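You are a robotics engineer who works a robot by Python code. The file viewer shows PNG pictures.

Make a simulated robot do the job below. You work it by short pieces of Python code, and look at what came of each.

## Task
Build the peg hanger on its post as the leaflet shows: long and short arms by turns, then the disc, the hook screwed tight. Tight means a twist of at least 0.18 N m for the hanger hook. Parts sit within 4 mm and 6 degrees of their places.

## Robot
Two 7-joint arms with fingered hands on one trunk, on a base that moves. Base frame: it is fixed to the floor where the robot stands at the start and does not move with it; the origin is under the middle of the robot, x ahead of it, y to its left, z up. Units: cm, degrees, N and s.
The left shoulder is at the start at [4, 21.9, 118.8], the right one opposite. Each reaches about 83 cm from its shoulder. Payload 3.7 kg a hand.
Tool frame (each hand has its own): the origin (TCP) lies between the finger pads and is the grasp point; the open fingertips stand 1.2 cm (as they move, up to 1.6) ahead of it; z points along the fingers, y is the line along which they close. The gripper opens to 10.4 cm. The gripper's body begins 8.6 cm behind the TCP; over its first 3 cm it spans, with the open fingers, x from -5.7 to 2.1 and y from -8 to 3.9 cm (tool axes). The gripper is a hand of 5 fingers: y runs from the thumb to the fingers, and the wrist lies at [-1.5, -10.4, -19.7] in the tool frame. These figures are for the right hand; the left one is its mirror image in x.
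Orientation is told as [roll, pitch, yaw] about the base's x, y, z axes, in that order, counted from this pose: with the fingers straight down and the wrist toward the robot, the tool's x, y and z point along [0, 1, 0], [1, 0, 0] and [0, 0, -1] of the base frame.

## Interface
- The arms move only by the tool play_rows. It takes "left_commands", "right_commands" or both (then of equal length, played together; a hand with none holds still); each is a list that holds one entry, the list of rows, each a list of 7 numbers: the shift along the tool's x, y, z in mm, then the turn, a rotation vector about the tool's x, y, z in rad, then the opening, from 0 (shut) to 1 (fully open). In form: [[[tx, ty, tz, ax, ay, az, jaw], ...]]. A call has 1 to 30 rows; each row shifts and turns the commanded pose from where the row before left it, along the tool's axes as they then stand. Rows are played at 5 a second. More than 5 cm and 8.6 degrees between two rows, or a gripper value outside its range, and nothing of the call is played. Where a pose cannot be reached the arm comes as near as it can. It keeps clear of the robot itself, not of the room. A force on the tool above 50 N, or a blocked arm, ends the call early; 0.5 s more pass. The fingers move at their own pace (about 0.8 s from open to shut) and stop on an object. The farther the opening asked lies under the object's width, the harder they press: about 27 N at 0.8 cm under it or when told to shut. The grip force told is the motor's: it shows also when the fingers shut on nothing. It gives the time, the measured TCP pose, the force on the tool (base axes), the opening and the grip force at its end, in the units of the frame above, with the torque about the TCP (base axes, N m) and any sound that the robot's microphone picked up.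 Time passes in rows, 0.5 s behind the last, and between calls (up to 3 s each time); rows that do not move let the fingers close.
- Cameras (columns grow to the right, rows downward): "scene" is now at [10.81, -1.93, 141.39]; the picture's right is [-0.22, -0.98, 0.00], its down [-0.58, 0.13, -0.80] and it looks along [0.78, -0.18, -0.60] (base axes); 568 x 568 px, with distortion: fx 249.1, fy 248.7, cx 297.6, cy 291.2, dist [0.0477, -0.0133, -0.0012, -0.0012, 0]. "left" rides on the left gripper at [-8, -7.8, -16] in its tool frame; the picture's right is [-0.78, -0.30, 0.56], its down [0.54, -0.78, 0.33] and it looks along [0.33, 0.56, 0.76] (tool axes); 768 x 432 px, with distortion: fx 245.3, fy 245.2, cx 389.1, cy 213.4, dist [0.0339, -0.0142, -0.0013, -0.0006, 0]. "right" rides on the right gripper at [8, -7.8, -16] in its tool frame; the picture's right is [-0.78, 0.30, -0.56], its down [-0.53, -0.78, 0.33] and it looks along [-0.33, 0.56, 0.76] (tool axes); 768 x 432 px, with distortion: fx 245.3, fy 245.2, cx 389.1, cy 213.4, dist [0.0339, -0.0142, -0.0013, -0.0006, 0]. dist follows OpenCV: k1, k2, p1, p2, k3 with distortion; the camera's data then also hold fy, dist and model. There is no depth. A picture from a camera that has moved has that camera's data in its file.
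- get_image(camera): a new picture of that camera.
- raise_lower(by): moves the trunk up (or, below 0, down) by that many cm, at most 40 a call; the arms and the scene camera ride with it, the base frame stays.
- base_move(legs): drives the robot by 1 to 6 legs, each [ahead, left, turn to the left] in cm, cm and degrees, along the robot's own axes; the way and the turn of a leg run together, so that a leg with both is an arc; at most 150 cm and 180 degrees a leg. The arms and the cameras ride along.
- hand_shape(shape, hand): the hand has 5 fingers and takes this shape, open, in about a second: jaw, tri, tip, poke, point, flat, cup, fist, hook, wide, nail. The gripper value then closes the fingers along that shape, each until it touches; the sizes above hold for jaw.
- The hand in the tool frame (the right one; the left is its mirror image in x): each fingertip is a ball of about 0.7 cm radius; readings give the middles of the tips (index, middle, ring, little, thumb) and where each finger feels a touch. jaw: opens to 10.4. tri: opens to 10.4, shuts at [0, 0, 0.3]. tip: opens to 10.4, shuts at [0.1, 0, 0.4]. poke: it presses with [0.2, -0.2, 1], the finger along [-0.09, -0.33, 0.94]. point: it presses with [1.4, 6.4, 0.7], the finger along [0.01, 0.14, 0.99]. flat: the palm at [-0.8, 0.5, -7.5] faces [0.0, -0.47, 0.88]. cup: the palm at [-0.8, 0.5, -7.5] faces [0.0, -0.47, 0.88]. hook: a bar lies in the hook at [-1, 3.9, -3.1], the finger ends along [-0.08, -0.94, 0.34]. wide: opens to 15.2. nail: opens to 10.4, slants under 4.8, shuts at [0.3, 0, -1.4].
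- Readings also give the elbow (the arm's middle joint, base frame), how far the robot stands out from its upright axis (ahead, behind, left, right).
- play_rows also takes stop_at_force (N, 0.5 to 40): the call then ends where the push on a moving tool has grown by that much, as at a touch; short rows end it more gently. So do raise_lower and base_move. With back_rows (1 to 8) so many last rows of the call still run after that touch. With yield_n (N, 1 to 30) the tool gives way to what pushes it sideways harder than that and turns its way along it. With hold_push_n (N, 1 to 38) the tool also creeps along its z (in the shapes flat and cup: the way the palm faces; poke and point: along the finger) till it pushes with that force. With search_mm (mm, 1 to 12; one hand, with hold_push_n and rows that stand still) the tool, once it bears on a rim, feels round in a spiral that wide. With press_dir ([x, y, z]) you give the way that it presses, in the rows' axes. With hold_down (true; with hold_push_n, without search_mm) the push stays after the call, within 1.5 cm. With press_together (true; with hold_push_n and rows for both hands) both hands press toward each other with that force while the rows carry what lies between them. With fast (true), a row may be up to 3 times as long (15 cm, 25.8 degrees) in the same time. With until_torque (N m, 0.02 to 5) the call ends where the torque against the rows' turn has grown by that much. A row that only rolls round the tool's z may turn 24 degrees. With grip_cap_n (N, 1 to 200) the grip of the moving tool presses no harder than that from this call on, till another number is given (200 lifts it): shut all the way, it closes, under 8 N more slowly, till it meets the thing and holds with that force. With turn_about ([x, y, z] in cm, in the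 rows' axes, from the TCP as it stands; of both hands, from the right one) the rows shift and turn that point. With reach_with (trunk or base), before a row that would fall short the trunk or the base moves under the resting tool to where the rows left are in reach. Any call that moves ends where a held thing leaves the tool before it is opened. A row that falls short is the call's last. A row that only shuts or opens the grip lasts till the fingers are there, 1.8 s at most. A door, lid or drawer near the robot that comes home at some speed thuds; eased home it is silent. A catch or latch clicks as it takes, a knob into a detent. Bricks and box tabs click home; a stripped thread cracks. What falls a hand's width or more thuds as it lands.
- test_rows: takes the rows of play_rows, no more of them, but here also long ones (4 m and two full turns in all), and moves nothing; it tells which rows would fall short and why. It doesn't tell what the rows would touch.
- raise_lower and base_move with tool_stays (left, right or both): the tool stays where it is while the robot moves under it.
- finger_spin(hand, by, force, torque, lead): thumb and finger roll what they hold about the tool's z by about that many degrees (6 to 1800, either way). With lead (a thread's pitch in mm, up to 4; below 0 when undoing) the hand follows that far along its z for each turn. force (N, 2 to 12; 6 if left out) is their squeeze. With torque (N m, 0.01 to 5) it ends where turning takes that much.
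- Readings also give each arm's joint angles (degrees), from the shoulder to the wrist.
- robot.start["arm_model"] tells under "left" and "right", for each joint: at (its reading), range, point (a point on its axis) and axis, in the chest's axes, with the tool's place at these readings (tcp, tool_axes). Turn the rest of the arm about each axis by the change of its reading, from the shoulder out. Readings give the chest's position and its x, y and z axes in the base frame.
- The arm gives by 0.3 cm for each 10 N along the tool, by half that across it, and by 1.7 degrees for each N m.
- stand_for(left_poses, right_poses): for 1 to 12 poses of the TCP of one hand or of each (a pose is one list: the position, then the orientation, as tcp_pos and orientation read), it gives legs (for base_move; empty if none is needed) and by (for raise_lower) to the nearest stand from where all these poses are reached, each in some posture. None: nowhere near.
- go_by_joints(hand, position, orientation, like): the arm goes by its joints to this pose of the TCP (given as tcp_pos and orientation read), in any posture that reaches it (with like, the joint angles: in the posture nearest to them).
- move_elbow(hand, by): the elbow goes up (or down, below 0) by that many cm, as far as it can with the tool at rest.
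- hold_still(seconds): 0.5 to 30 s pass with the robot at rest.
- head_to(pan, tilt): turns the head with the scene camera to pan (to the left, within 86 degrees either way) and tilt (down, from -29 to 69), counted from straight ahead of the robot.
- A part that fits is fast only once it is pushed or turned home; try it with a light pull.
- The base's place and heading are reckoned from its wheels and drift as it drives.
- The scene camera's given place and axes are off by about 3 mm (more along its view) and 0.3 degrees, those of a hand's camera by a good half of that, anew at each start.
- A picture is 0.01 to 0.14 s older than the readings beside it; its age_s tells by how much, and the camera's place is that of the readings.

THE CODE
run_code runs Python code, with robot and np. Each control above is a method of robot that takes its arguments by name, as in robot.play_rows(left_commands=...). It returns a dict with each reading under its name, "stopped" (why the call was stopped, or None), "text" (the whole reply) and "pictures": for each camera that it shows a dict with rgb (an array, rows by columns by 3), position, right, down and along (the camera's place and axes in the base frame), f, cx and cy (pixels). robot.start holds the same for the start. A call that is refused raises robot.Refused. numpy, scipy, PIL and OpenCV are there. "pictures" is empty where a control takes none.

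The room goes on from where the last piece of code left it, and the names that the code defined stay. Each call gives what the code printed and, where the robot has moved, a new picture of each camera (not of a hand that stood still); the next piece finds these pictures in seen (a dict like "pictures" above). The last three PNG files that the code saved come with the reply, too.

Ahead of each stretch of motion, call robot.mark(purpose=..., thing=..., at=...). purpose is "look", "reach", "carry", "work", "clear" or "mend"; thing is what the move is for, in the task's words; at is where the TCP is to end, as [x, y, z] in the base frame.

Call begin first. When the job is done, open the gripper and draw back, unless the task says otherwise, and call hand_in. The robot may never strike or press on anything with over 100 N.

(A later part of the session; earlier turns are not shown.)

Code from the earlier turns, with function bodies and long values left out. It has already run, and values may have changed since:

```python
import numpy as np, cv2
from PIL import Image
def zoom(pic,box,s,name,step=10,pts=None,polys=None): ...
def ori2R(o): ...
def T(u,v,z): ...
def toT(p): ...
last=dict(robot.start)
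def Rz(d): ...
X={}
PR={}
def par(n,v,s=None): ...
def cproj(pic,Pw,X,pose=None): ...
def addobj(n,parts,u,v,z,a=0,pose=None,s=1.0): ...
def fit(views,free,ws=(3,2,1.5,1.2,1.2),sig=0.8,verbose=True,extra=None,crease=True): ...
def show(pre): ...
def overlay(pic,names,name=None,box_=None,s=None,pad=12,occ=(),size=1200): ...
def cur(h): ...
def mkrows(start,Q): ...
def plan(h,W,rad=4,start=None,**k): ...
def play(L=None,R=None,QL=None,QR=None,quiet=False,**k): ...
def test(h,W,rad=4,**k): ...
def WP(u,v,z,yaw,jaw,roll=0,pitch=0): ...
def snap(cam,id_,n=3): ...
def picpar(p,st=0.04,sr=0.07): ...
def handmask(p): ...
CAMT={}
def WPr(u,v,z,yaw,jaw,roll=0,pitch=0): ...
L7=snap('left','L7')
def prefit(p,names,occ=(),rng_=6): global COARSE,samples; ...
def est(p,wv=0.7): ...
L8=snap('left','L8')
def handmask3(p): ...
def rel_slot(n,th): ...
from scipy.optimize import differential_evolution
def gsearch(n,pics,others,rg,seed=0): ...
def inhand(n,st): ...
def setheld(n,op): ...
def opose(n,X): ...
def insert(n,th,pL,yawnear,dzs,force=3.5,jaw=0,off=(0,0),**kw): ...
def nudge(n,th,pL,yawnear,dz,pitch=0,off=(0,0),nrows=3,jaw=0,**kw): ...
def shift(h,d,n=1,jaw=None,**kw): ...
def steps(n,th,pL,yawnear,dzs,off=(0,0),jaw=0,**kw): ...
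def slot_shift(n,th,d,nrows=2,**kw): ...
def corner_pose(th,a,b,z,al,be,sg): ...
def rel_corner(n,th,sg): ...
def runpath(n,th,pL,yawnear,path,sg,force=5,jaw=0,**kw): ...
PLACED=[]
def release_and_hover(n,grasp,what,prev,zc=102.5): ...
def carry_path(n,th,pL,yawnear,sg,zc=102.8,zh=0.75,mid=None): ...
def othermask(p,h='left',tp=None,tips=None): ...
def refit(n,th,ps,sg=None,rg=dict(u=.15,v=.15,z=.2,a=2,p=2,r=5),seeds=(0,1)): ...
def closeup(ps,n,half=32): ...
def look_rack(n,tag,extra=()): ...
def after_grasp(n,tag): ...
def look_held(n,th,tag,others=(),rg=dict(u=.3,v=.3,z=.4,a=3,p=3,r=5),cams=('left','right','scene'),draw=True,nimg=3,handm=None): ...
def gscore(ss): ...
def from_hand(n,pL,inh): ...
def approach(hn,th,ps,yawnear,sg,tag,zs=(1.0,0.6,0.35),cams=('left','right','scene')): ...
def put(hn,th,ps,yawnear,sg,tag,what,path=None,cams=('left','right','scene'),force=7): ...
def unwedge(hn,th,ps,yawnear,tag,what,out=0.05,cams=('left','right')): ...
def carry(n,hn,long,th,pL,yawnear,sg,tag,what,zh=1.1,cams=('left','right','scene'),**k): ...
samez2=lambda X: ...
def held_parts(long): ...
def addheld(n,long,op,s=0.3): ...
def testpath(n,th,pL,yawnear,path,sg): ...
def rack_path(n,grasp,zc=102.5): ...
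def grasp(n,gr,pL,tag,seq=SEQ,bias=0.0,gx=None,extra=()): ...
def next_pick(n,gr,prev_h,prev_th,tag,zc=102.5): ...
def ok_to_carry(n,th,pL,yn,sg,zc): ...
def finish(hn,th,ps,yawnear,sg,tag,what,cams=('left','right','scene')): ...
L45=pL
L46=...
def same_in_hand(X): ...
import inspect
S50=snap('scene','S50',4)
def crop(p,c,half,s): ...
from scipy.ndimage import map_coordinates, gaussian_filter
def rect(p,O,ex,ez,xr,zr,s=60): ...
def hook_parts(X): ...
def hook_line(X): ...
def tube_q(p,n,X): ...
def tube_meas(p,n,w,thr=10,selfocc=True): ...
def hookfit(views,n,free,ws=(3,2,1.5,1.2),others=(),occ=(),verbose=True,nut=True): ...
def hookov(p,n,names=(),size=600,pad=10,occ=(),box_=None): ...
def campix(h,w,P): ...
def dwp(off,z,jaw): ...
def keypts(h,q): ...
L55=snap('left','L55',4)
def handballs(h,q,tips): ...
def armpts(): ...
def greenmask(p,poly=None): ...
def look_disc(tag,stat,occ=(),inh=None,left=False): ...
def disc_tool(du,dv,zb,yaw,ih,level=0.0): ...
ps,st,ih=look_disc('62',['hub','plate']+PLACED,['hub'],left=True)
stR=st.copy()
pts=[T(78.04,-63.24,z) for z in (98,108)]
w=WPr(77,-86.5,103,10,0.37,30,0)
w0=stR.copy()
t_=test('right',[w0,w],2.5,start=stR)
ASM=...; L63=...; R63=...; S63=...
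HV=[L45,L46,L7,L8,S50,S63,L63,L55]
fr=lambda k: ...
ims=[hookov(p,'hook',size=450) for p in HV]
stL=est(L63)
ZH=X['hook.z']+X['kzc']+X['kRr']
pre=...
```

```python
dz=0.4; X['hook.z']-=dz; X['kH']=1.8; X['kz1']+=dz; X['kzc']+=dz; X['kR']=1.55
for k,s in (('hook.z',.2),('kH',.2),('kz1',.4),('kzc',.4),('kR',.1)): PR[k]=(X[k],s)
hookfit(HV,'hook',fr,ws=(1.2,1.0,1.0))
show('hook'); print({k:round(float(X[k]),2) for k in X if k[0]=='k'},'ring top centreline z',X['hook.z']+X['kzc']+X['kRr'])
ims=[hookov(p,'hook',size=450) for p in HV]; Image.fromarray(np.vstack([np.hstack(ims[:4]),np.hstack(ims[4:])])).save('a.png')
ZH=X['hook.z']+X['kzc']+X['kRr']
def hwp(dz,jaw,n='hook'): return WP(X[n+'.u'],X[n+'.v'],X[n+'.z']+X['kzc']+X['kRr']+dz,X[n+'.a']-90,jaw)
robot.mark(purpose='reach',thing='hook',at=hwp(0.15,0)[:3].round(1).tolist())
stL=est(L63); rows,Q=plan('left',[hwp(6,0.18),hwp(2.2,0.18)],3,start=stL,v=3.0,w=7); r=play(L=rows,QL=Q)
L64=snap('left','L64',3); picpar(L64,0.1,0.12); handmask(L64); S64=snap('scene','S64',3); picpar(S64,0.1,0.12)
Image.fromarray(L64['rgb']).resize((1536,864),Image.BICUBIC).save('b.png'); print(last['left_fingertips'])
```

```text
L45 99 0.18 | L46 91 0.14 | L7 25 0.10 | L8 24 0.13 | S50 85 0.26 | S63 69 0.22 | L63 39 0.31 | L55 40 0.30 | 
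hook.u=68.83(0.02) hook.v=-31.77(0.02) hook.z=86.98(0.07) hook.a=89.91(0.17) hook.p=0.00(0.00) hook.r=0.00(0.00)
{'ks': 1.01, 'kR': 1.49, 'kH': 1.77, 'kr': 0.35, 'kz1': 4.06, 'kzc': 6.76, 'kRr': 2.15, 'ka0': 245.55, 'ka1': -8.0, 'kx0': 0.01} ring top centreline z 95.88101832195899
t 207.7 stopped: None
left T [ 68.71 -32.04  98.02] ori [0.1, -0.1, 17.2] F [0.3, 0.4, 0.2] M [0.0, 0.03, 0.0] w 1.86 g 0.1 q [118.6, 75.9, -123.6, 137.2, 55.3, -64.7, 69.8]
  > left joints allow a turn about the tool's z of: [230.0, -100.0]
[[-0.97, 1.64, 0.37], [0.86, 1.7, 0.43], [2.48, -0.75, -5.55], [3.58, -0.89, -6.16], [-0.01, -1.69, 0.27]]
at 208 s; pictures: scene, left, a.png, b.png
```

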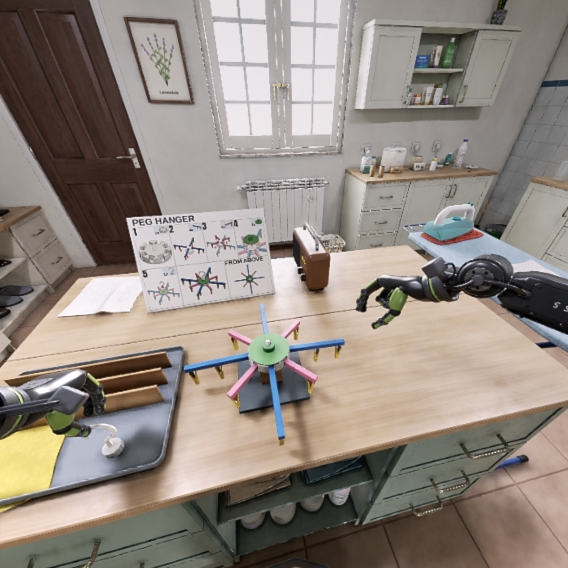

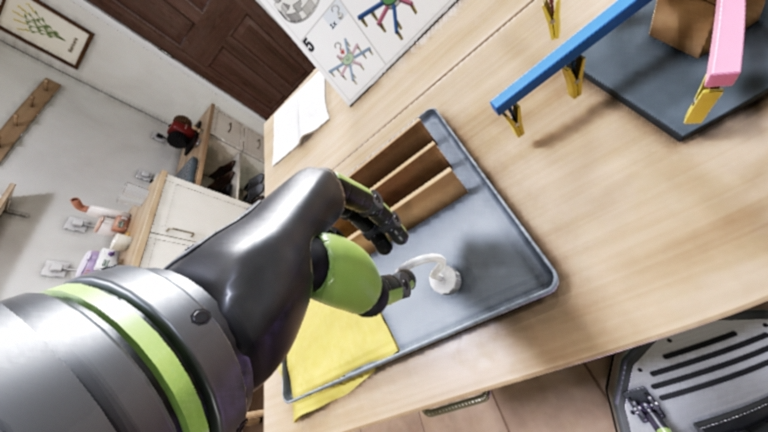

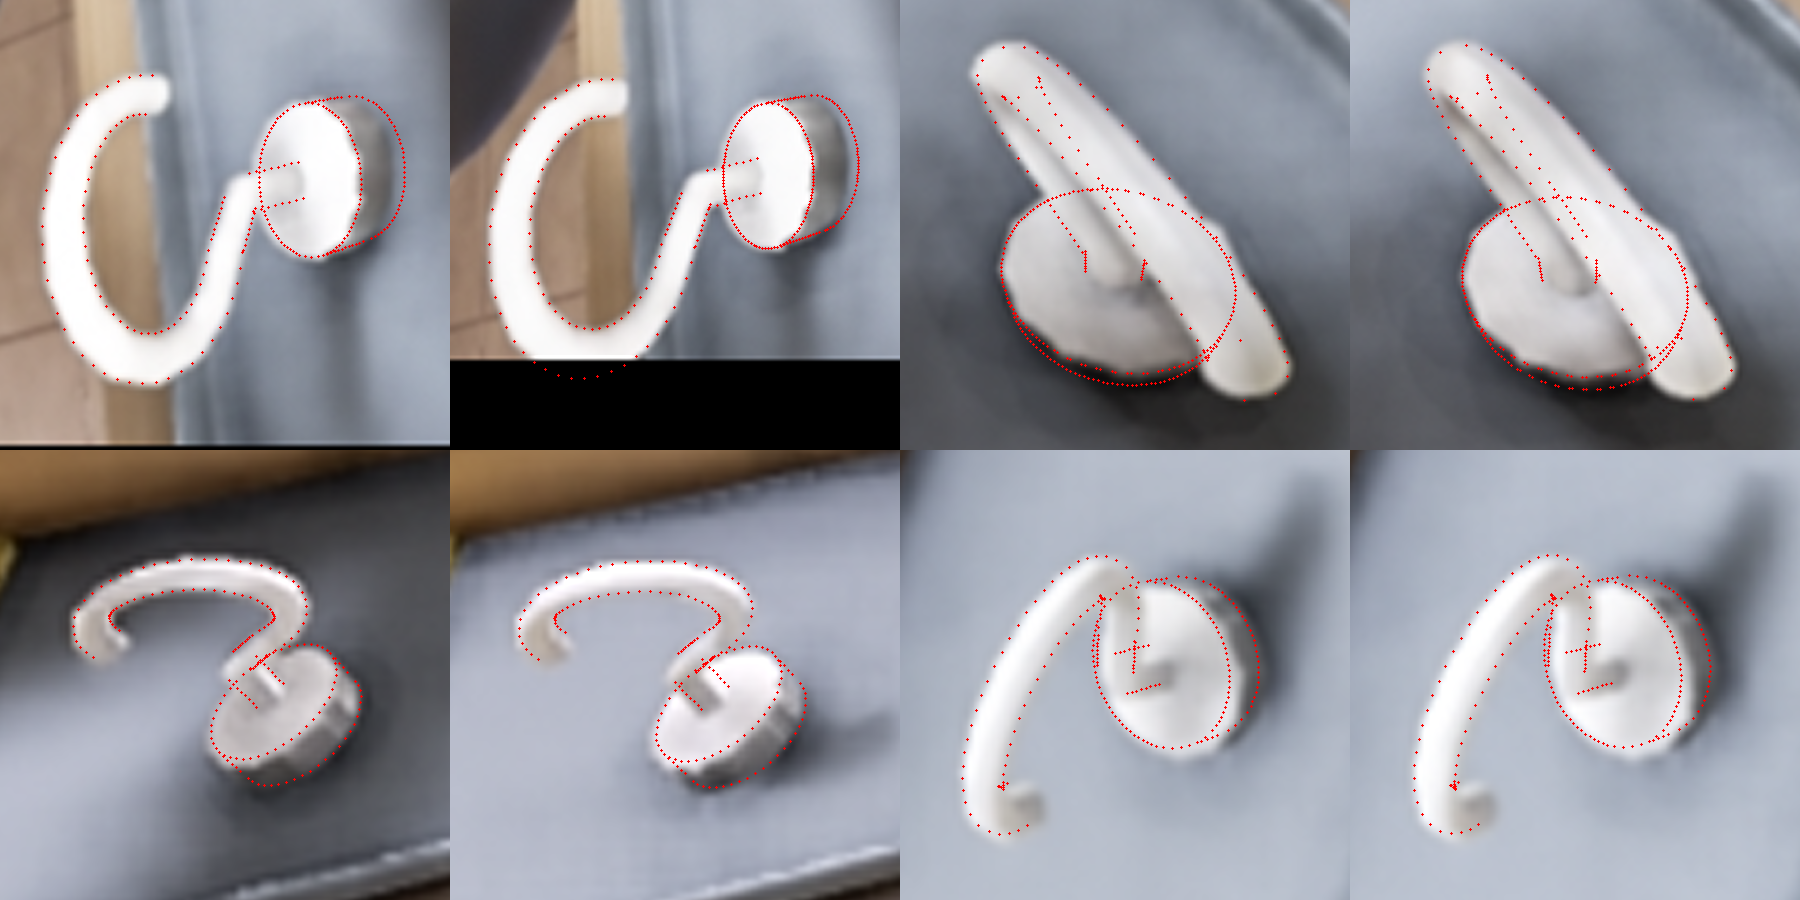

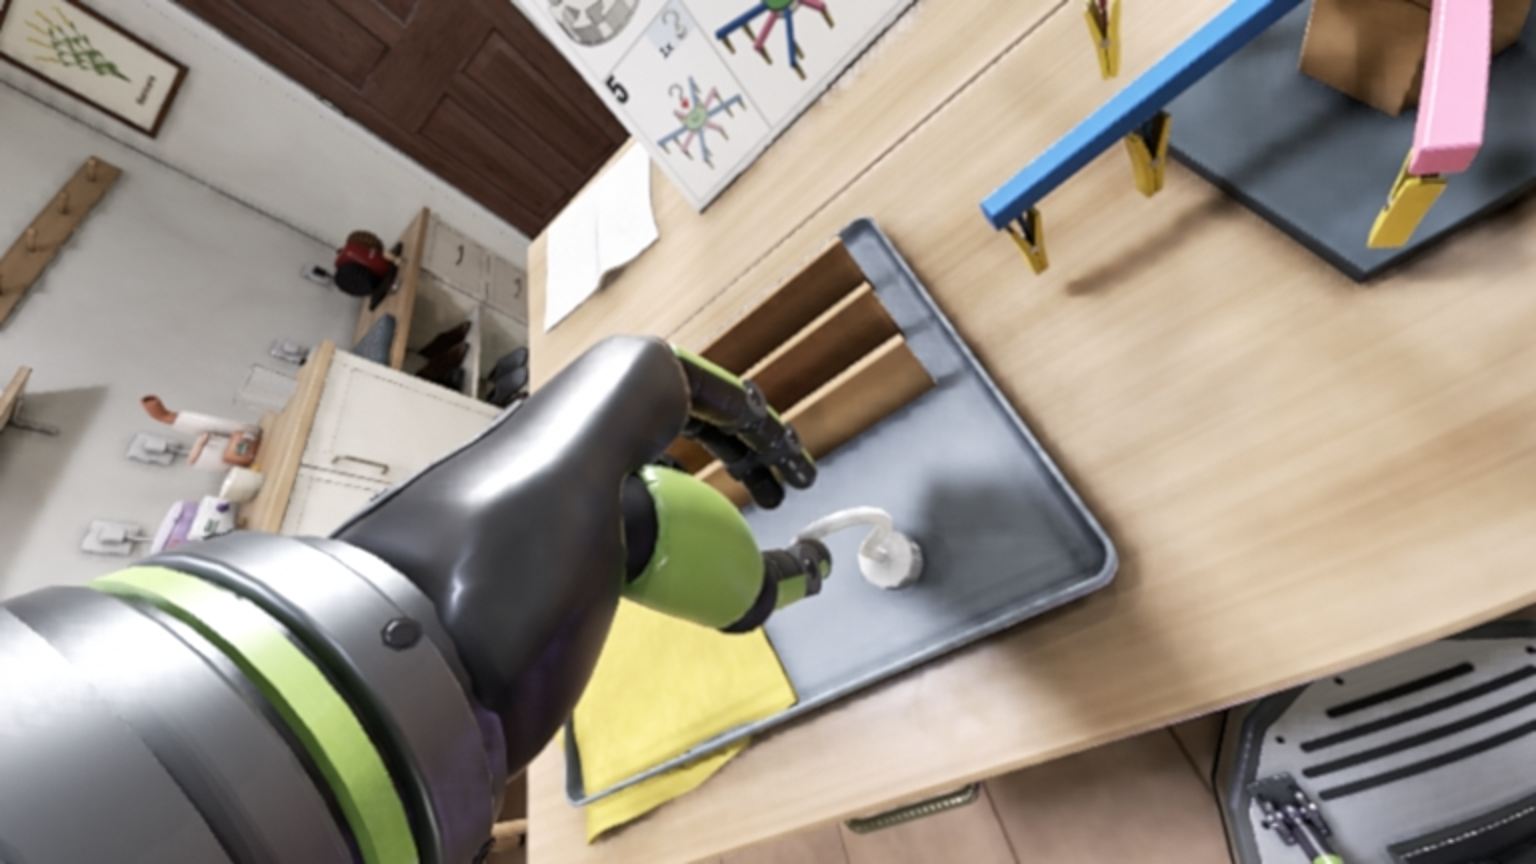

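```python
print(prefit(L64,['plate','h2','h6'],['hub'],4))
for k in 'xyz': PR[f'L64.t{k}']=(0 if k!='z' else 0.1,0.1)
HV=[L45,L46,L7,L8,S50,L63,L64,S63]
par('hook.p',0,2); par('hook.r',0,2); PR['hook.a']=(90,3)
fr2=lambda k:k.startswith(('hook.','L64.')) or k in('kR','kH','kr','kz1','kzc','kRr','ka0','kx0') or (k.split('.')[0] in [p['id'] for p in HV] and k.split('.')[1][0]=='t')
def hookfit2(views,n,free,ws,stat,occ=()):
    for w in ws:
        ex=[]
        for p in views:
            m=tube_meas(p,n,w); ok=m['ok']
            if ok.sum()<6: continue
            o=m['off'][ok]; wt=1/np.sqrt(1+((o-np.median(o))/(0.5*w))**2)/0.6
            ex.append(lambda X,p=p,m=m,ok=ok,wt=wt:((tube_q(p,n,X)[0]-m['m'])*m['nr']).sum(1)[ok]*wt)
        fit([(p,[n]+list(stat.get(p['id'],())),occ) for p in views],free,ws=(w,),extra=ex,verbose=False)
    for p in views:
        m=tube_meas(p,n,ws[-1]); print(p['id'],int(m['ok'].sum()),'%.2f'%(np.median(np.abs(m['off'][m['ok']])) if m['ok'].any() else 9),end=' | ')
    print()
hookfit2(HV,'hook',fr2,(2.5,2,1.5,1.2),{'L64':['plate','h2','h6']})
show('hook'); show('L64'); print({k:round(float(X[k]),2) for k in X if k[0]=='k'})
ims=[hookov(p,'hook',size=450) for p in HV]; Image.fromarray(np.vstack([np.hstack(ims[:4]),np.hstack(ims[4:])])).save('a.png')
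def ringtop(n): t,R=opose(n,X); return t+R@[X['kx0'],0,X['kzc']+X['kRr']]
st=est(L64,0.9); Rt=ori2R(st[3:6]); print('tool',toT(st[:3]).round(2),st[3:6].round(2),'ring top',toT(ringtop('hook')).round(2),'in tool',(Rt.T@(ringtop('hook')-st[:3])).round(2))
```

```text
[1.5 1.5]
L45 97 0.15 | L46 90 0.13 | L7 24 0.14 | L8 24 0.20 | S50 87 0.16 | L63 48 0.28 | L64 28 0.36 | S63 71 0.34 | 
hook.u=68.67(0.02) hook.v=-31.78(0.02) hook.z=87.17(0.04) hook.a=90.39(0.17) hook.p=-0.34(0.37) hook.r=1.21(0.06)
L64.tx=0.10(0.03) L64.rx=-0.24(0.05) L64.ty=0.15(0.03) L64.ry=-0.04(0.06) L64.tz=0.01(0.02) L64.rz=0.07(0.04)
{'ks': 1.01, 'kR': 1.5, 'kH': 1.55, 'kr': 0.36, 'kz1': 3.81, 'kzc': 6.58, 'kRr': 2.16, 'ka0': 241.87, 'ka1': -8.0, 'kx0': 0.01}
tool [ 68.94 -31.98  98.  ] [-0.15 -0.03 17.18] ring top [ 68.85 -31.82  95.9 ] in tool [ 0.17 -0.09  2.1 ]
at 208 s; pictures: a.png
```

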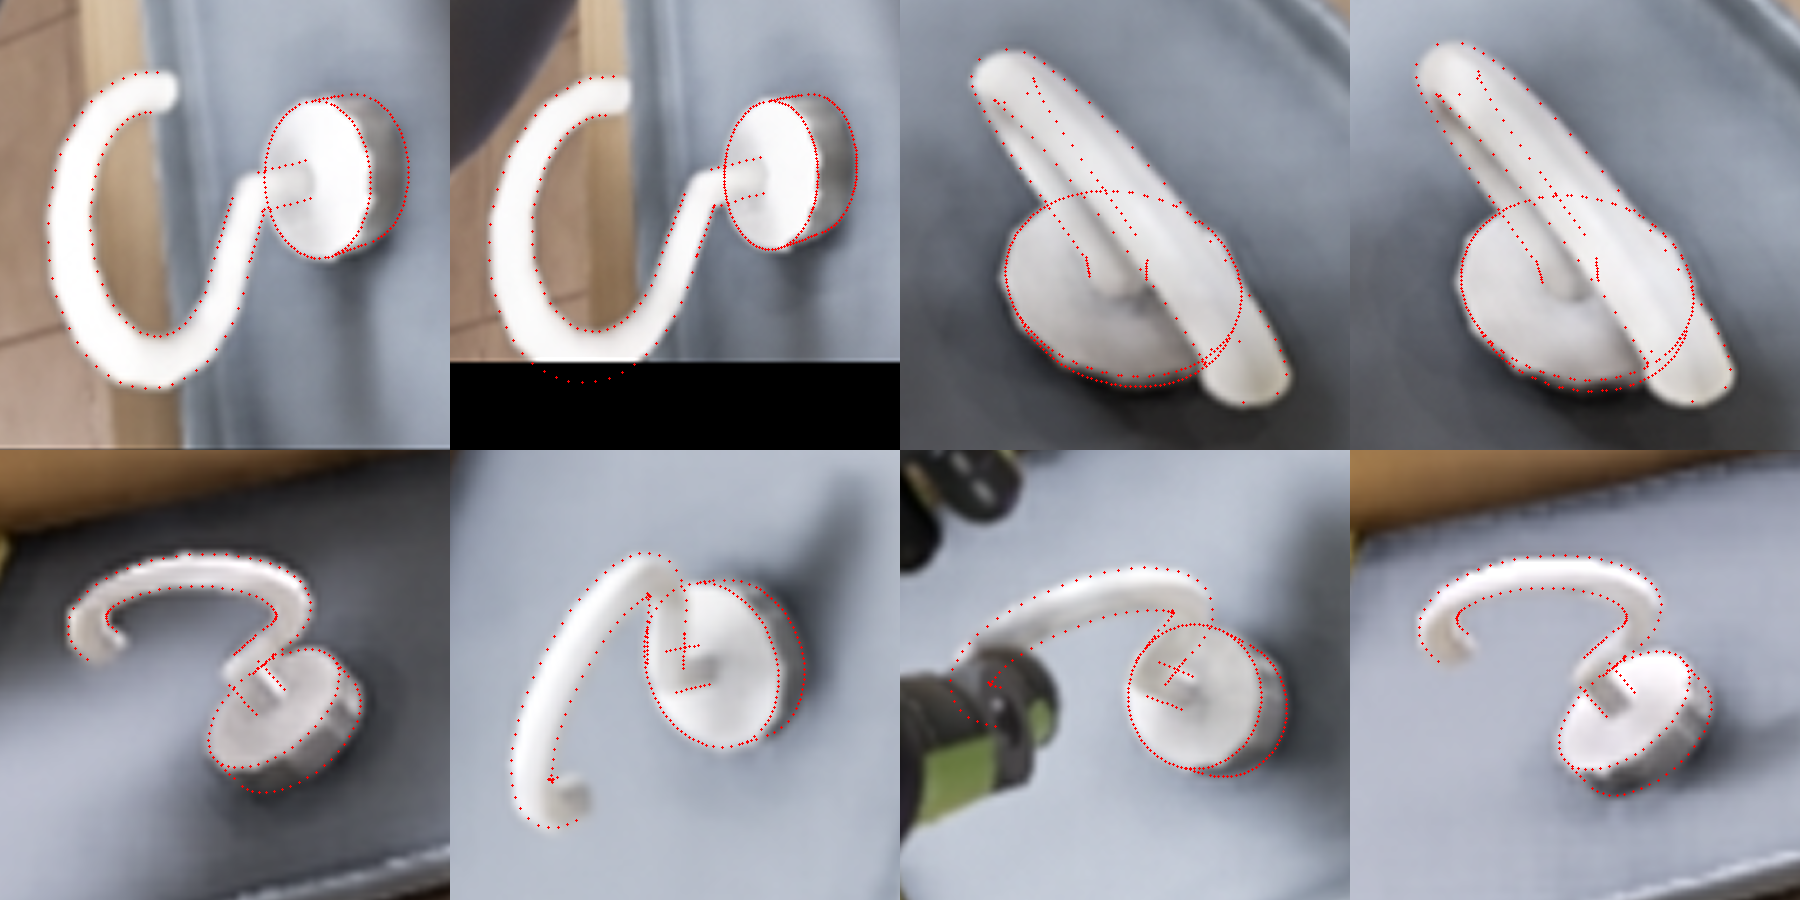

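```python
RT0=toT(ringtop('hook'))
def rwp(dz,jaw,yaw=None): return WP(RT0[0],RT0[1],RT0[2]+dz,X['hook.a']-90 if yaw is None else yaw,jaw)
Q=np.array([rwp(z,0.18) for z in (1.7,1.05,0.5,0.22,0.15)])
r=play(L=mkrows(st,Q),QL=Q,stop_at_force=4)
def look_hook_tray(tag):
    p=snap('left','L'+tag,3); picpar(p,0.1,0.12); handmask(p); prefit(p,['plate','h2','h6'],['hub'],4)
    for k in 'xyz': PR[f"{p['id']}.t{k}"]=(0 if k!='z' else 0.1,0.12)
    hookfit2([p],'hook',lambda k:k.startswith(p['id']+'.'),(2.5,1.5,1.2),{p['id']:['plate','h2','h6']}); show(p['id'])
    st=est(p,0.9); Rt=ori2R(st[3:6]); print('tool',toT(st[:3]).round(2),st[3:6].round(2),'ring top in tool',(Rt.T@(ringtop('hook')-st[:3])).round(2)); return p,st
L65,st=look_hook_tray('65'); print(last['left_fingertips'])
S65=snap('scene','S65',3); picpar(S65,0.1,0.12)
Image.fromarray(np.hstack([hookov(L65,'hook',size=800,box_=(360,205,55)),hookov(S65,'hook',size=800,pad=20)])).save('a.png')
```

```text
t 209.0 stopped: None
left T [ 68.86 -32.    96.06] ori [0.1, 0.0, 17.7] F [-0.1, -0.1, -0.1] M [-0.03, -0.03, -0.01] w 1.86 g 0.0 q [115.3, 75.6, -124.7, 136.8, 50.9, -63.2, 72.3]
  > left joints allow a turn about the tool's z of: [230.0, -100.0]
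L65 30 0.29 | 
L65.tx=0.05(0.02) L65.rx=-0.05(0.06) L65.ty=0.04(0.04) L65.ry=0.10(0.06) L65.tz=0.09(0.02) L65.rz=-0.08(0.04)
tool [ 68.93 -31.85  96.23] [ 0.07  0.11 17.57] ring top in tool [ 0.03 -0.08  0.32]
[[-0.97, 1.64, 0.37], [0.86, 1.7, 0.43], [2.48, -0.75, -5.55], [3.58, -0.89, -6.16], [-0.01, -1.69, 0.27]]
at 209 s; pictures: scene, left, a.png
```

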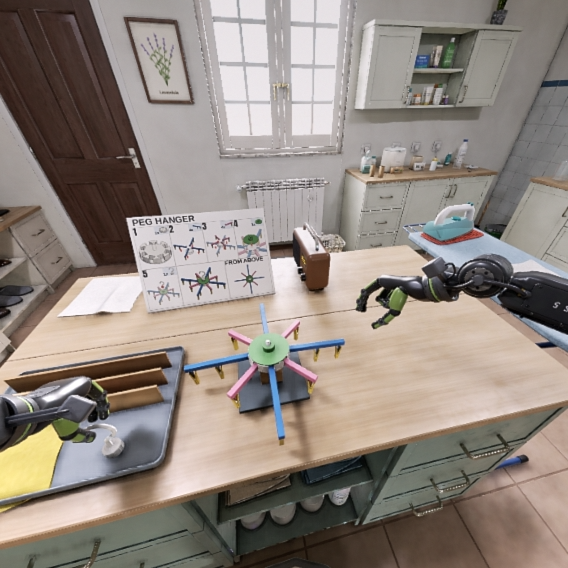

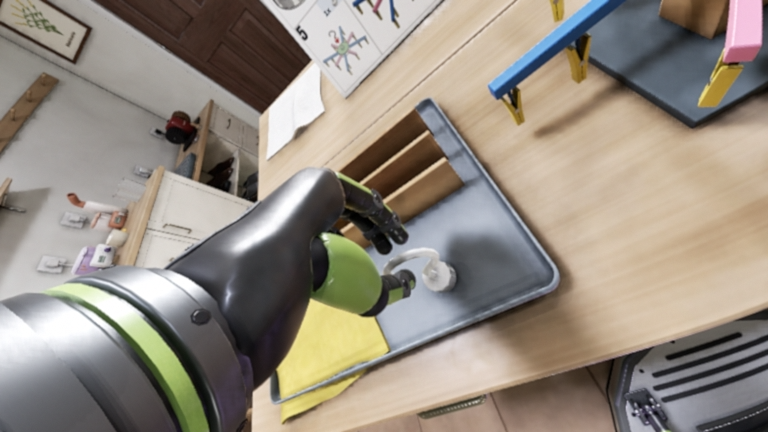

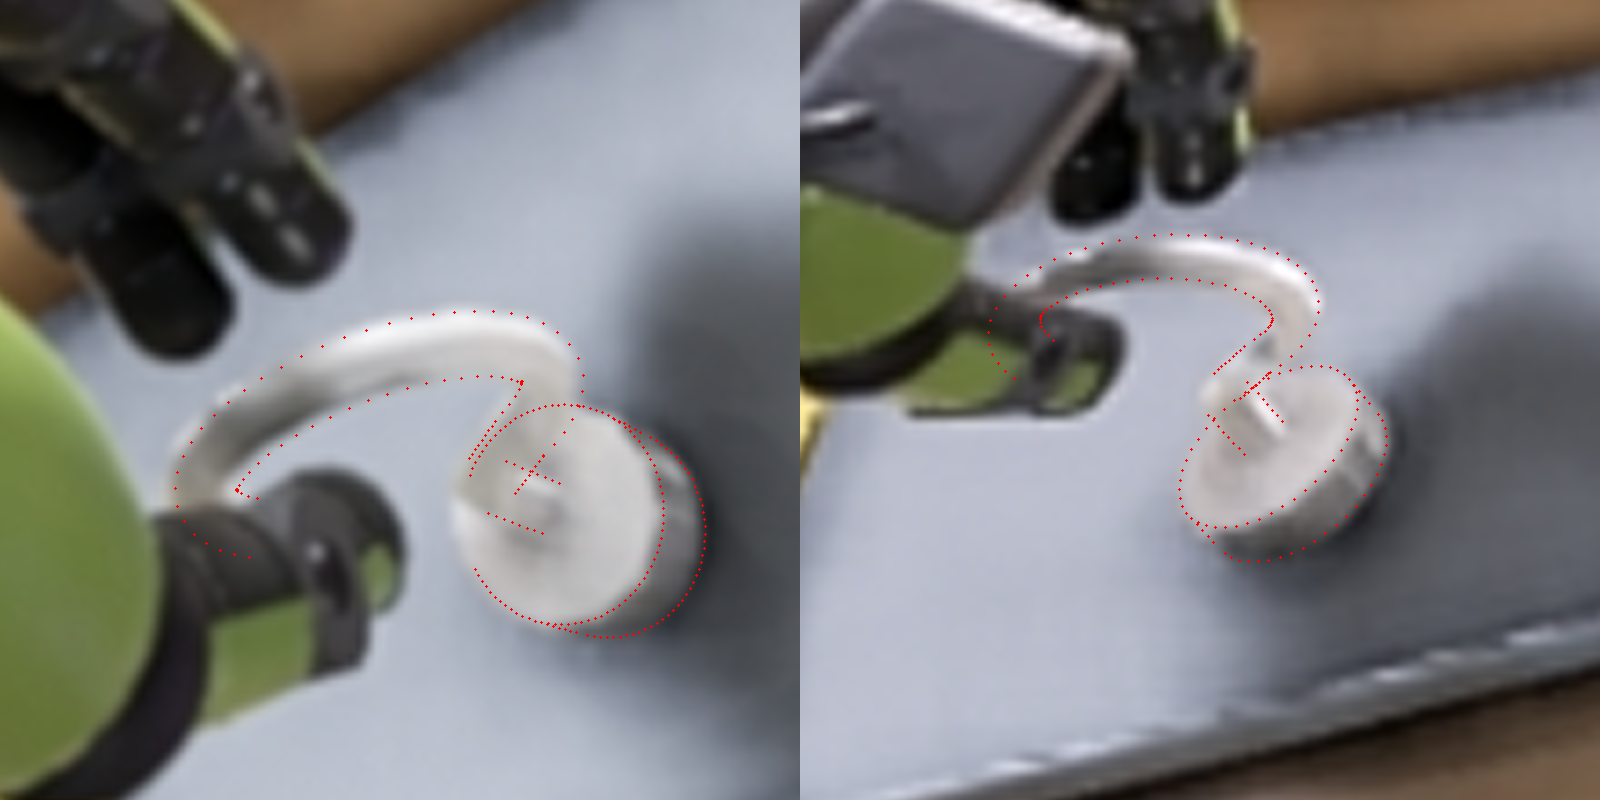

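```python
r=play(L=[[0,-0.5,1.8,0,0,0,0.18],[0,0,0,0,0,0,0.18],[0,0,0,0,0,0,0.0]],grip_cap_n=7)
print(last['left_fingertips'])
L66=snap('left','L66',3); picpar(L66,0.1,0.12); handmask3(L66); prefit(L66,['plate','h2','h6'],['hub'],4)
S66=snap('scene','S66',3); picpar(S66,0.1,0.12); prefit(S66,ASM,(),3)
Image.fromarray(np.hstack([hookov(L66,'hook',size=800,box_=(360,205,55)),hookov(S66,'hook',size=800,pad=20)])).save('a.png')
```

```text
t 210.9 stopped: None
left T [ 68.89 -31.71  95.89] ori [0.1, -0.1, 17.6] F [1.1, -0.3, -0.4] M [-0.01, -0.01, -0.02] w 0.31 g 7.2 q [115.0, 75.7, -124.8, 136.7, 50.4, -62.9, 72.3]
  > left_mean force: [0.07, 0.26, 0.23]
  > left_touch: [[-0.99, 0.21, 0.27], [0.82, 0.18, 0.38], -, -, [0.04, -0.36, 0.08]]
  > right_mean force: [0.04, 0.02, -0.05]
  > left joints allow a turn about the tool's z of: [230.0, -100.0]
[[-0.91, 0.74, 0.44], [0.78, 0.82, 0.42], [2.42, -0.7, -5.97], [3.55, -0.78, -6.59], [-0.02, -1.12, 0.24]]
at 211 s; pictures: scene, left, a.png
```

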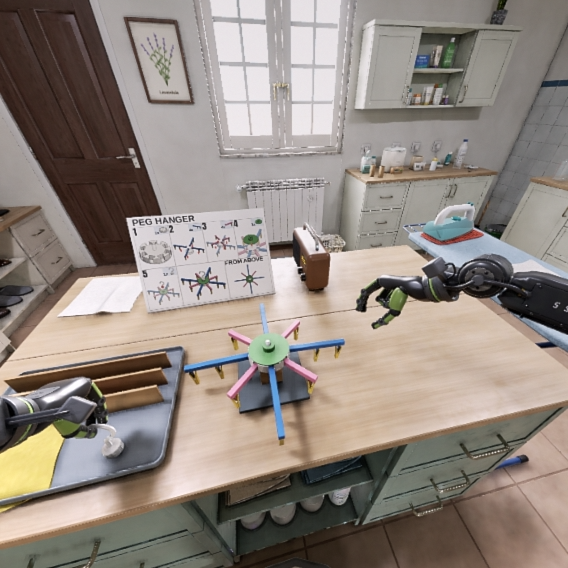

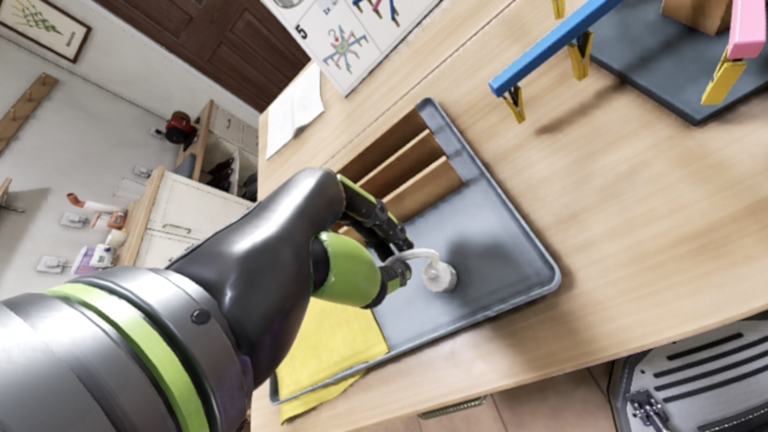

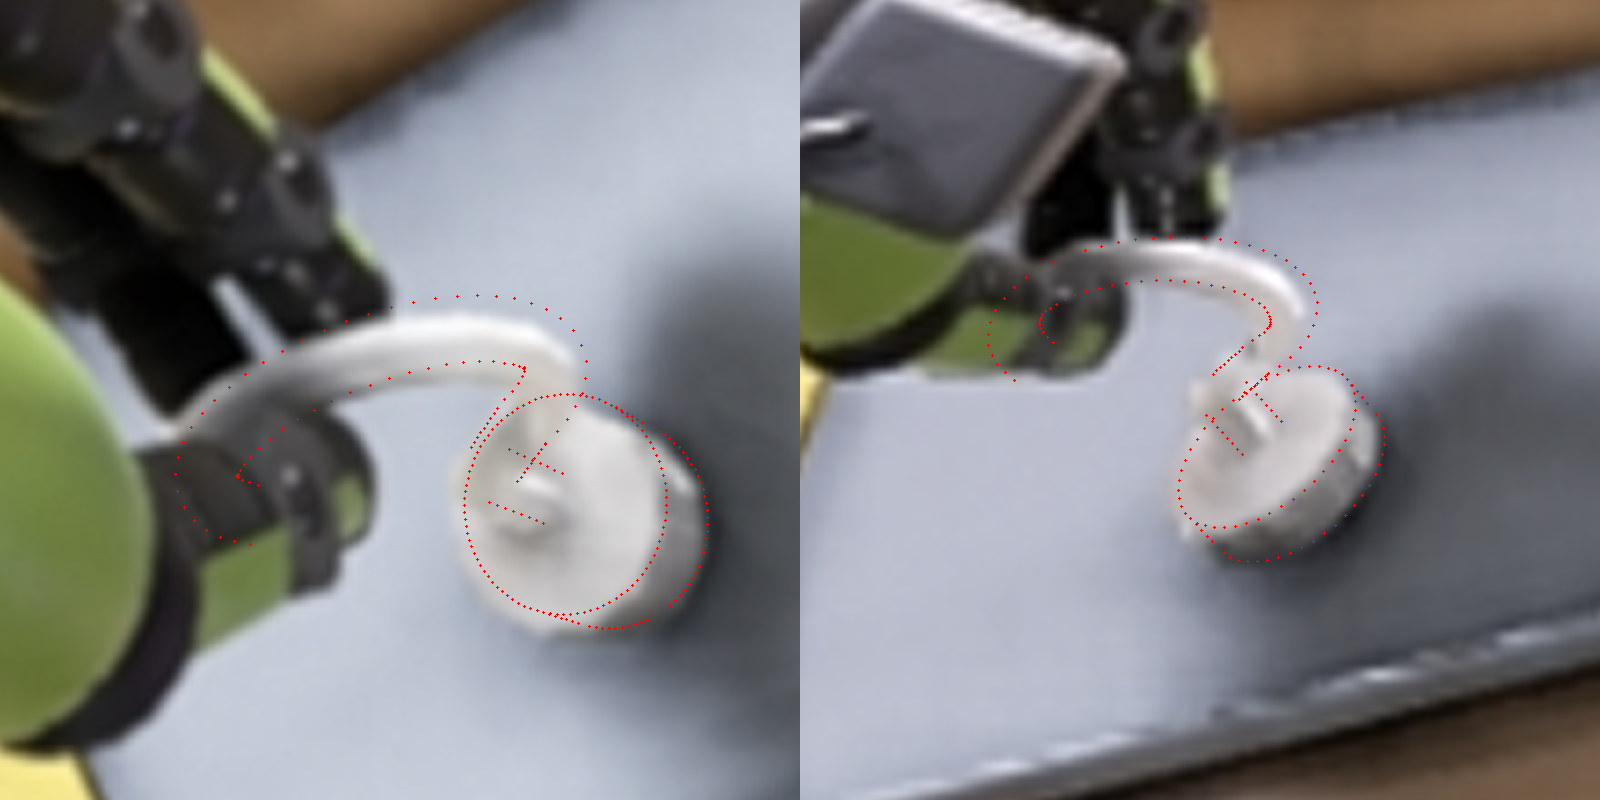

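```python
robot.mark(purpose='carry',thing='hook',at=T(78.04,-63.24,108.2).round(1).tolist())
r=play(L=[[0,0,-1.5,0,0,0,0],[0,0,-4,0,0,0,0],[0,0,-5,0,0,0,0],[0,0,-2,0,0,0,0]],grip_cap_n=11)
print(last['left_fingertips'])
addobj('hookH',hook_parts,X['hook.u'],X['hook.v'],X['hook.z']+1.25,X['hook.a'],s=1); par('hookH.p',0,4); par('hookH.r',1,4)
def tube_score(views,n):
    s=0
    for p in views:
        if '_g' not in p:
            f=gaussian_filter(p['rgb'].astype(np.float32).min(2),0.8); p['_g']=f
        q,C,Tn,sn,cp=tube_q(p,n,X); qc=cproj(p,C,X,cp); qc2=np.vstack([qc,qc]); d=q-qc2; d/=np.linalg.norm(d,axis=1)[:,None]+1e-9
        t,R=opose(n,X); an=np.linspace(0,2*np.pi,40,endpoint=False); Pn_=np.stack([X['kR']*np.cos(an),X['kR']*np.sin(an),0*an+X['kH']],-1)@R.T+t; qn=cproj(p,Pn_,X,cp); dn=qn-qn.mean(0); dn/=np.linalg.norm(dn,axis=1)[:,None]
        q=np.vstack([q,qn]); d=np.vstack([d,dn]); a=q-d*1.0; b=q+d*1.0; f=p['_g']; H,W_=f.shape
        ok=np.r_[sn>0.45,np.ones(40,bool)]
        if 'mask' in p: qi=np.clip(q.round().astype(int),0,[W_-1,H-1]); ok&=~p['mask'][qi[:,1],qi[:,0]]
        v=map_coordinates(f,[a[:,1],a[:,0]],order=1,mode='nearest')-map_coordinates(f,[b[:,1],b[:,0]],order=1,mode='nearest')
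        s+=np.clip(v,-10,40)[ok].sum()
    return s
def hook_search(views,n,rg,seed=0):
    """search about the ring's top, where the fingers hold it"""
    top0=toT(ringtop(n)); e0=np.array([X[n+'.a'],X[n+'.p'],X[n+'.r']]); L_=X['kzc']+X['kRr']
    def setx(x):
        X[n+'.a'],X[n+'.p'],X[n+'.r']=e0+x[3:]; R=opose(n,X)[1]; X[n+'.u'],X[n+'.v'],X[n+'.z']=toT(T(*(top0+x[:3]))-R@[X['kx0'],0,L_])
    def f(x): setx(x); return -tube_score(views,n)
    f0=f(np.zeros(6)); w=np.array(rg,float); r=differential_evolution(f,list(zip(-w,w)),seed=seed,popsize=12,maxiter=50,tol=1e-4,polish=False,x0=np.zeros(6)); setx(r.x); return round(-f0),round(-r.fun)
def hook_report(n,p):
    st=est(p,0.9); Rt=ori2R(st[3:6]); t,R=opose(n,X); ih=inhand(n,st)
    print('tool',toT(st[:3]).round(2),st[3:6].round(1),'| top in tool',(Rt.T@(ringtop(n)-st[:3])).round(2),'nut in tool',ih[0].round(2),'yaw in tool',np.degrees(np.arctan2(ih[1][1,0],ih[1][0,0])).round(1))
    ax=Rz(-17.4)@R[:,2]; print('nut at',toT(t).round(2),'lean u,v (deg)',np.degrees(ax[:2]).round(1),'heading',round(X[n+'.a'],1)); return st,ih
L67=snap('left','L67',3); picpar(L67,0.1,0.12); handmask3(L67); prefit(L67,['plate','h2','h6'],['hub'],4)
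S67=snap('scene','S67',4); picpar(S67,0.1,0.12); prefit(S67,ASM,(),3); othermask(S67)
print(hook_search([L67,S67],'hookH',(.4,.4,.4,8,7,7)))
for k in 'uvzapr': PR['hookH.'+k]=(X['hookH.'+k],1 if k in 'uvz' else 4)
hookfit2([L67,S67],'hookH',lambda k:k.startswith('hookH.'),(1.5,1.2),{})
st,ih=hook_report('hookH',L67)
Image.fromarray(np.hstack([hookov(L67,'hookH',size=800,box_=(360,205,55)),hookov(S67,'hookH',size=800,pad=20)])).save('a.png')
```

```text
t 212.1 stopped: None
left T [ 68.64 -31.76  97.09] ori [0.1, 0.0, 17.7] F [0.5, 0.4, -0.3] M [0.01, 0.0, 0.03] w 0.19 g 10.6 q [116.6, 76.4, -123.4, 137.2, 53.4, -64.4, 70.6]
  > left_touch: [[-0.75, 0.32, 0.18], [0.95, 0.44, 0.35], -, -, [0.0, -0.3, 0.09]]
  > left joints allow a turn about the tool's z of: [230.0, -100.0]
[[-0.83, 0.74, 0.42], [0.78, 0.82, 0.42], [2.55, -0.54, -6.63], [3.72, -0.59, -7.18], [0.0, -0.78, 0.31]]
Traceback (most recent call last):
  File "code131", line 31, in <module>
    print(hook_search([L67,S67],'hookH',(.4,.4,.4,8,7,7)))
          ~~~~~~~~~~~^^^^^^^^^^^^^^^^^^^^^^^^^^^^^^^^^^^^
  File "code131", line 24, in hook_search
    f0=f(np.zeros(6)); w=np.array(rg,float); r=differential_evolution(f,list(zip(-w,w)),seed=seed,popsize=12,maxiter=50,tol=1e-4,polish=False,x0=np.zeros(6)); setx(r.x); return round(-f0),round(-r.fun)
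  File "code131", line 23, in f
    def f(x): setx(x); return -tube_score(views,n)
                               ~~~~~~~~~~^^^^^^^^^
  File "code131", line 12, in tube_score
    q=np.vstack([q,qn]); d=np.vstack([d,dn]); a=q-d*1.0; b=q+d*1.0; f=p['_g']; H,W_=f.shape
                                                                                    ^^^^^^^
AttributeError: 'tuple' object has no attribute 'shape'
at 212 s; pictures: scene, left
```

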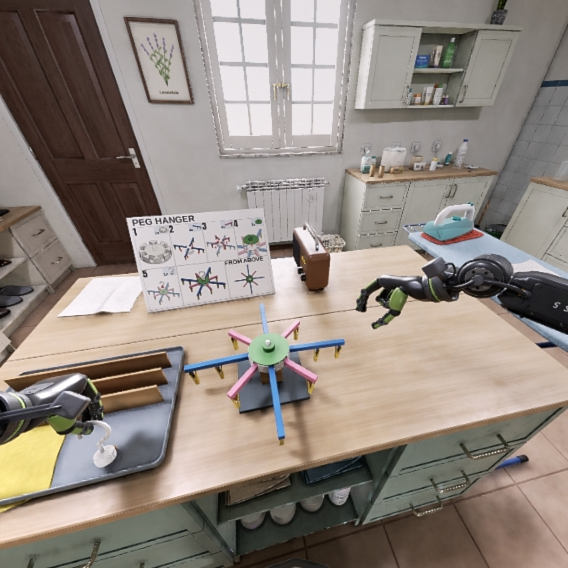

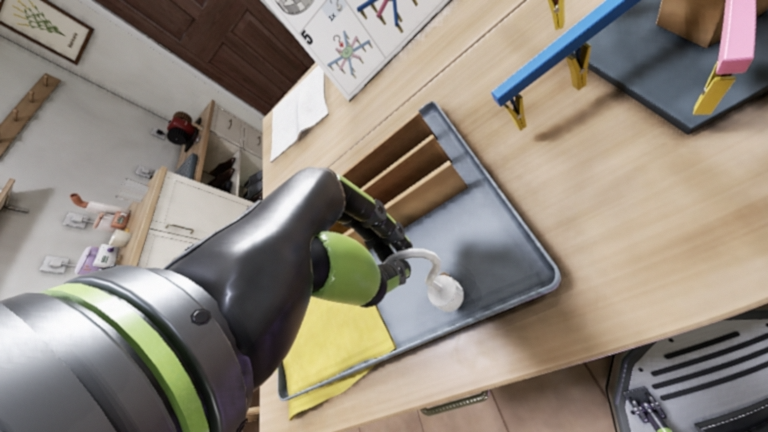

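```python
src=inspect.getsource(tube_score).replace("'_g'","'_wh'"); exec(src,globals())
RT=toT(ringtop('hookH'))
print(hook_search([L67,S67],'hookH',(.4,.4,.4,8,8,28)),hook_search([L67,S67],'hookH',(.2,.2,.2,4,4,4),1))
for k in 'uvzapr': PR['hookH.'+k]=(X['hookH.'+k],1 if k in 'uvz' else 4)
hookfit2([L67,S67],'hookH',lambda k:k.startswith('hookH.'),(1.5,1.2),{})
st,ih=hook_report('hookH',L67)
Image.fromarray(np.hstack([hookov(L67,'hookH',size=800,box_=(360,215,55)),hookov(S67,'hookH',size=800,pad=20)])).save('a.png')
```

```text
(1305, 2370) (2370, 2517)
L67 41 0.77 | S67 45 0.46 | 
tool [ 68.66 -31.68  97.38] [ 0.1  0.  17.7] | top in tool [-0.35  0.5   0.81] nut in tool [-0.29 -3.29  8.68] yaw in tool 15.0
nut at [ 65.37 -31.98  88.7 ] lean u,v (deg) [24.8 -0.4] heading 75.3
at 212 s; pictures: a.png
```

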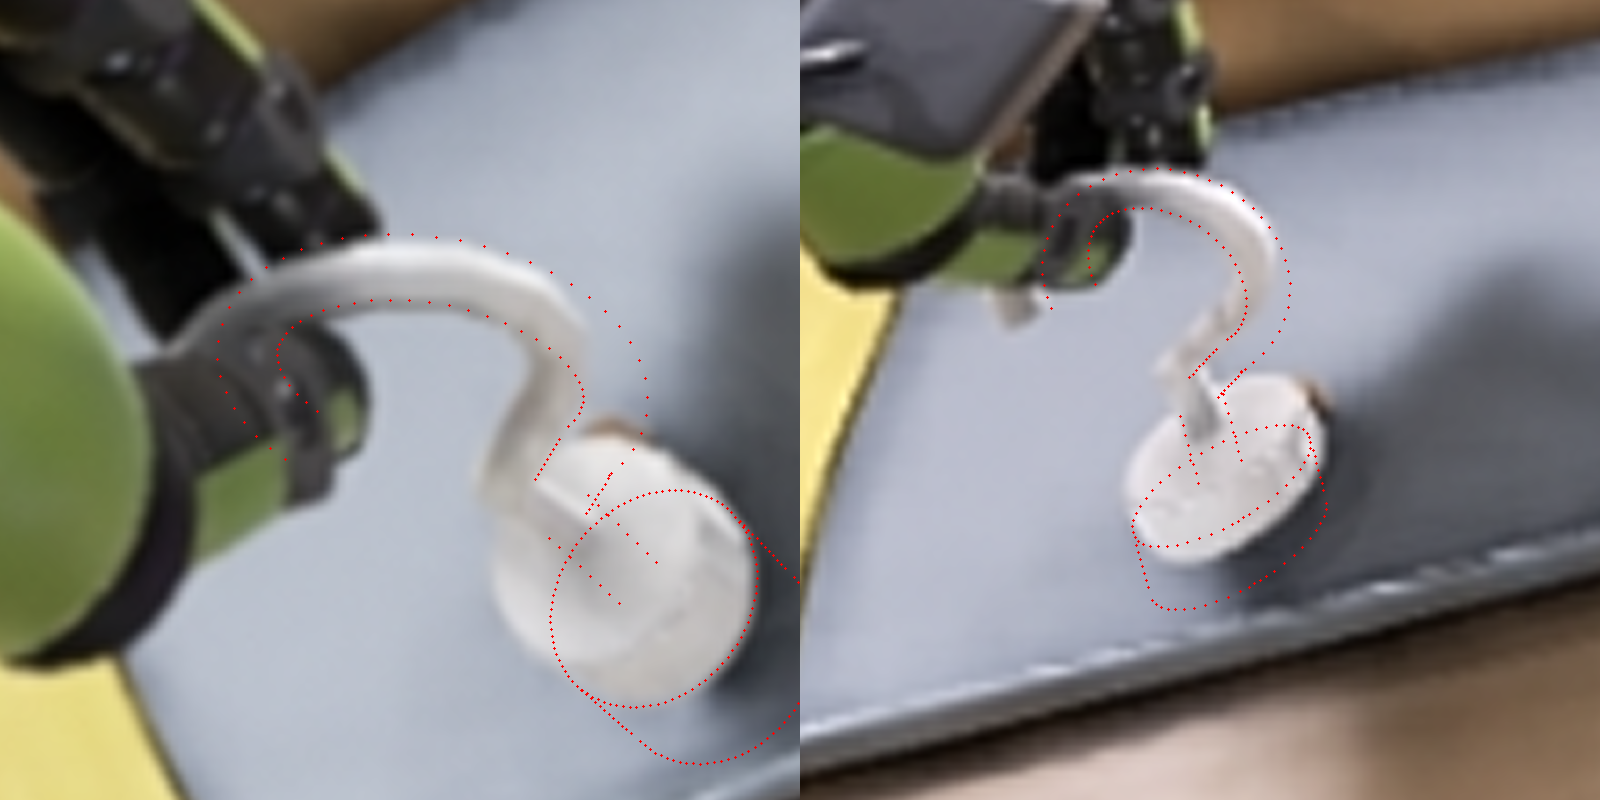

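```python
def tube_score(views,n):
    s=0
    for p in views:
        if '_wh' not in p: p['_wh']=gaussian_filter(p['rgb'].astype(np.float32).min(2),0.8)
        q,C,Tn,sn,cp=tube_q(p,n,X); qc=cproj(p,C,X,cp); qc2=np.vstack([qc,qc]); d=q-qc2; d/=np.linalg.norm(d,axis=1)[:,None]+1e-9
        t,R=opose(n,X); an=np.linspace(0,2*np.pi,24,endpoint=False); c_=np.stack([X['kR']*np.cos(an),X['kR']*np.sin(an),0*an],-1)
        qa=cproj(p,np.vstack([c_,c_+[0,0,X['kH']]])@R.T+t,X,cp); b_=np.linspace(0,2*np.pi,48,endpoint=False); dn=np.stack([np.cos(b_),np.sin(b_)],-1); qn=qa[(dn@qa.T).argmax(1)]
        q=np.vstack([q,qn]); d=np.vstack([d,dn]); a=q-d*1.0; b=q+d*1.0; f=p['_wh']; H,W_=f.shape
        ok=np.r_[sn>0.45,np.ones(48,bool)]
        if 'mask' in p: qi=np.clip(q.round().astype(int),0,[W_-1,H-1]); ok&=~p['mask'][qi[:,1],qi[:,0]]
        v=map_coordinates(f,[a[:,1],a[:,0]],order=1,mode='nearest')-map_coordinates(f,[b[:,1],b[:,0]],order=1,mode='nearest')
        s+=np.clip(v,-10,40)[ok].sum()
    return s
def set_hook(n,top,a,p_,r_):
    X[n+'.a'],X[n+'.p'],X[n+'.r']=a,p_,r_; R=opose(n,X)[1]; X[n+'.u'],X[n+'.v'],X[n+'.z']=toT(top-R@[X['kx0'],0,X['kzc']+X['kRr']])
st=est(L67,0.6); set_hook('hookH',st[:3]-[0,0,0.1],90,0,20)
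print(hook_search([L67,S67],'hookH',(.25,.25,.2,8,6,10)))
for k in 'uvzapr': PR['hookH.'+k]=(X['hookH.'+k],1 if k in 'uvz' else 4)
hookfit2([L67,S67],'hookH',lambda k:k.startswith('hookH.'),(1.5,1.2),{})
st,ih=hook_report('hookH',L67)
Image.fromarray(np.hstack([hookov(L67,'hookH',size=800,box_=(360,215,55)),hookov(S67,'hookH',size=800,pad=20)])).save('a.png')
R67=snap('right','R67',4); zoom(R67,(0,130,70,230),9,'b.png',step=0)
```

```text
(640, 3682)
L67 41 0.99 | S67 32 0.65 | 
tool [ 68.66 -31.68  97.38] [ 0.1  0.  17.7] | top in tool [0.32 0.23 0.18] nut in tool [ 0.06 -2.19  8.57] yaw in tool -4.7
nut at [ 66.46 -31.62  88.82] lean u,v (deg) [15.9  1.7] heading 95.0
at 212 s; pictures: a.png, b.png
```

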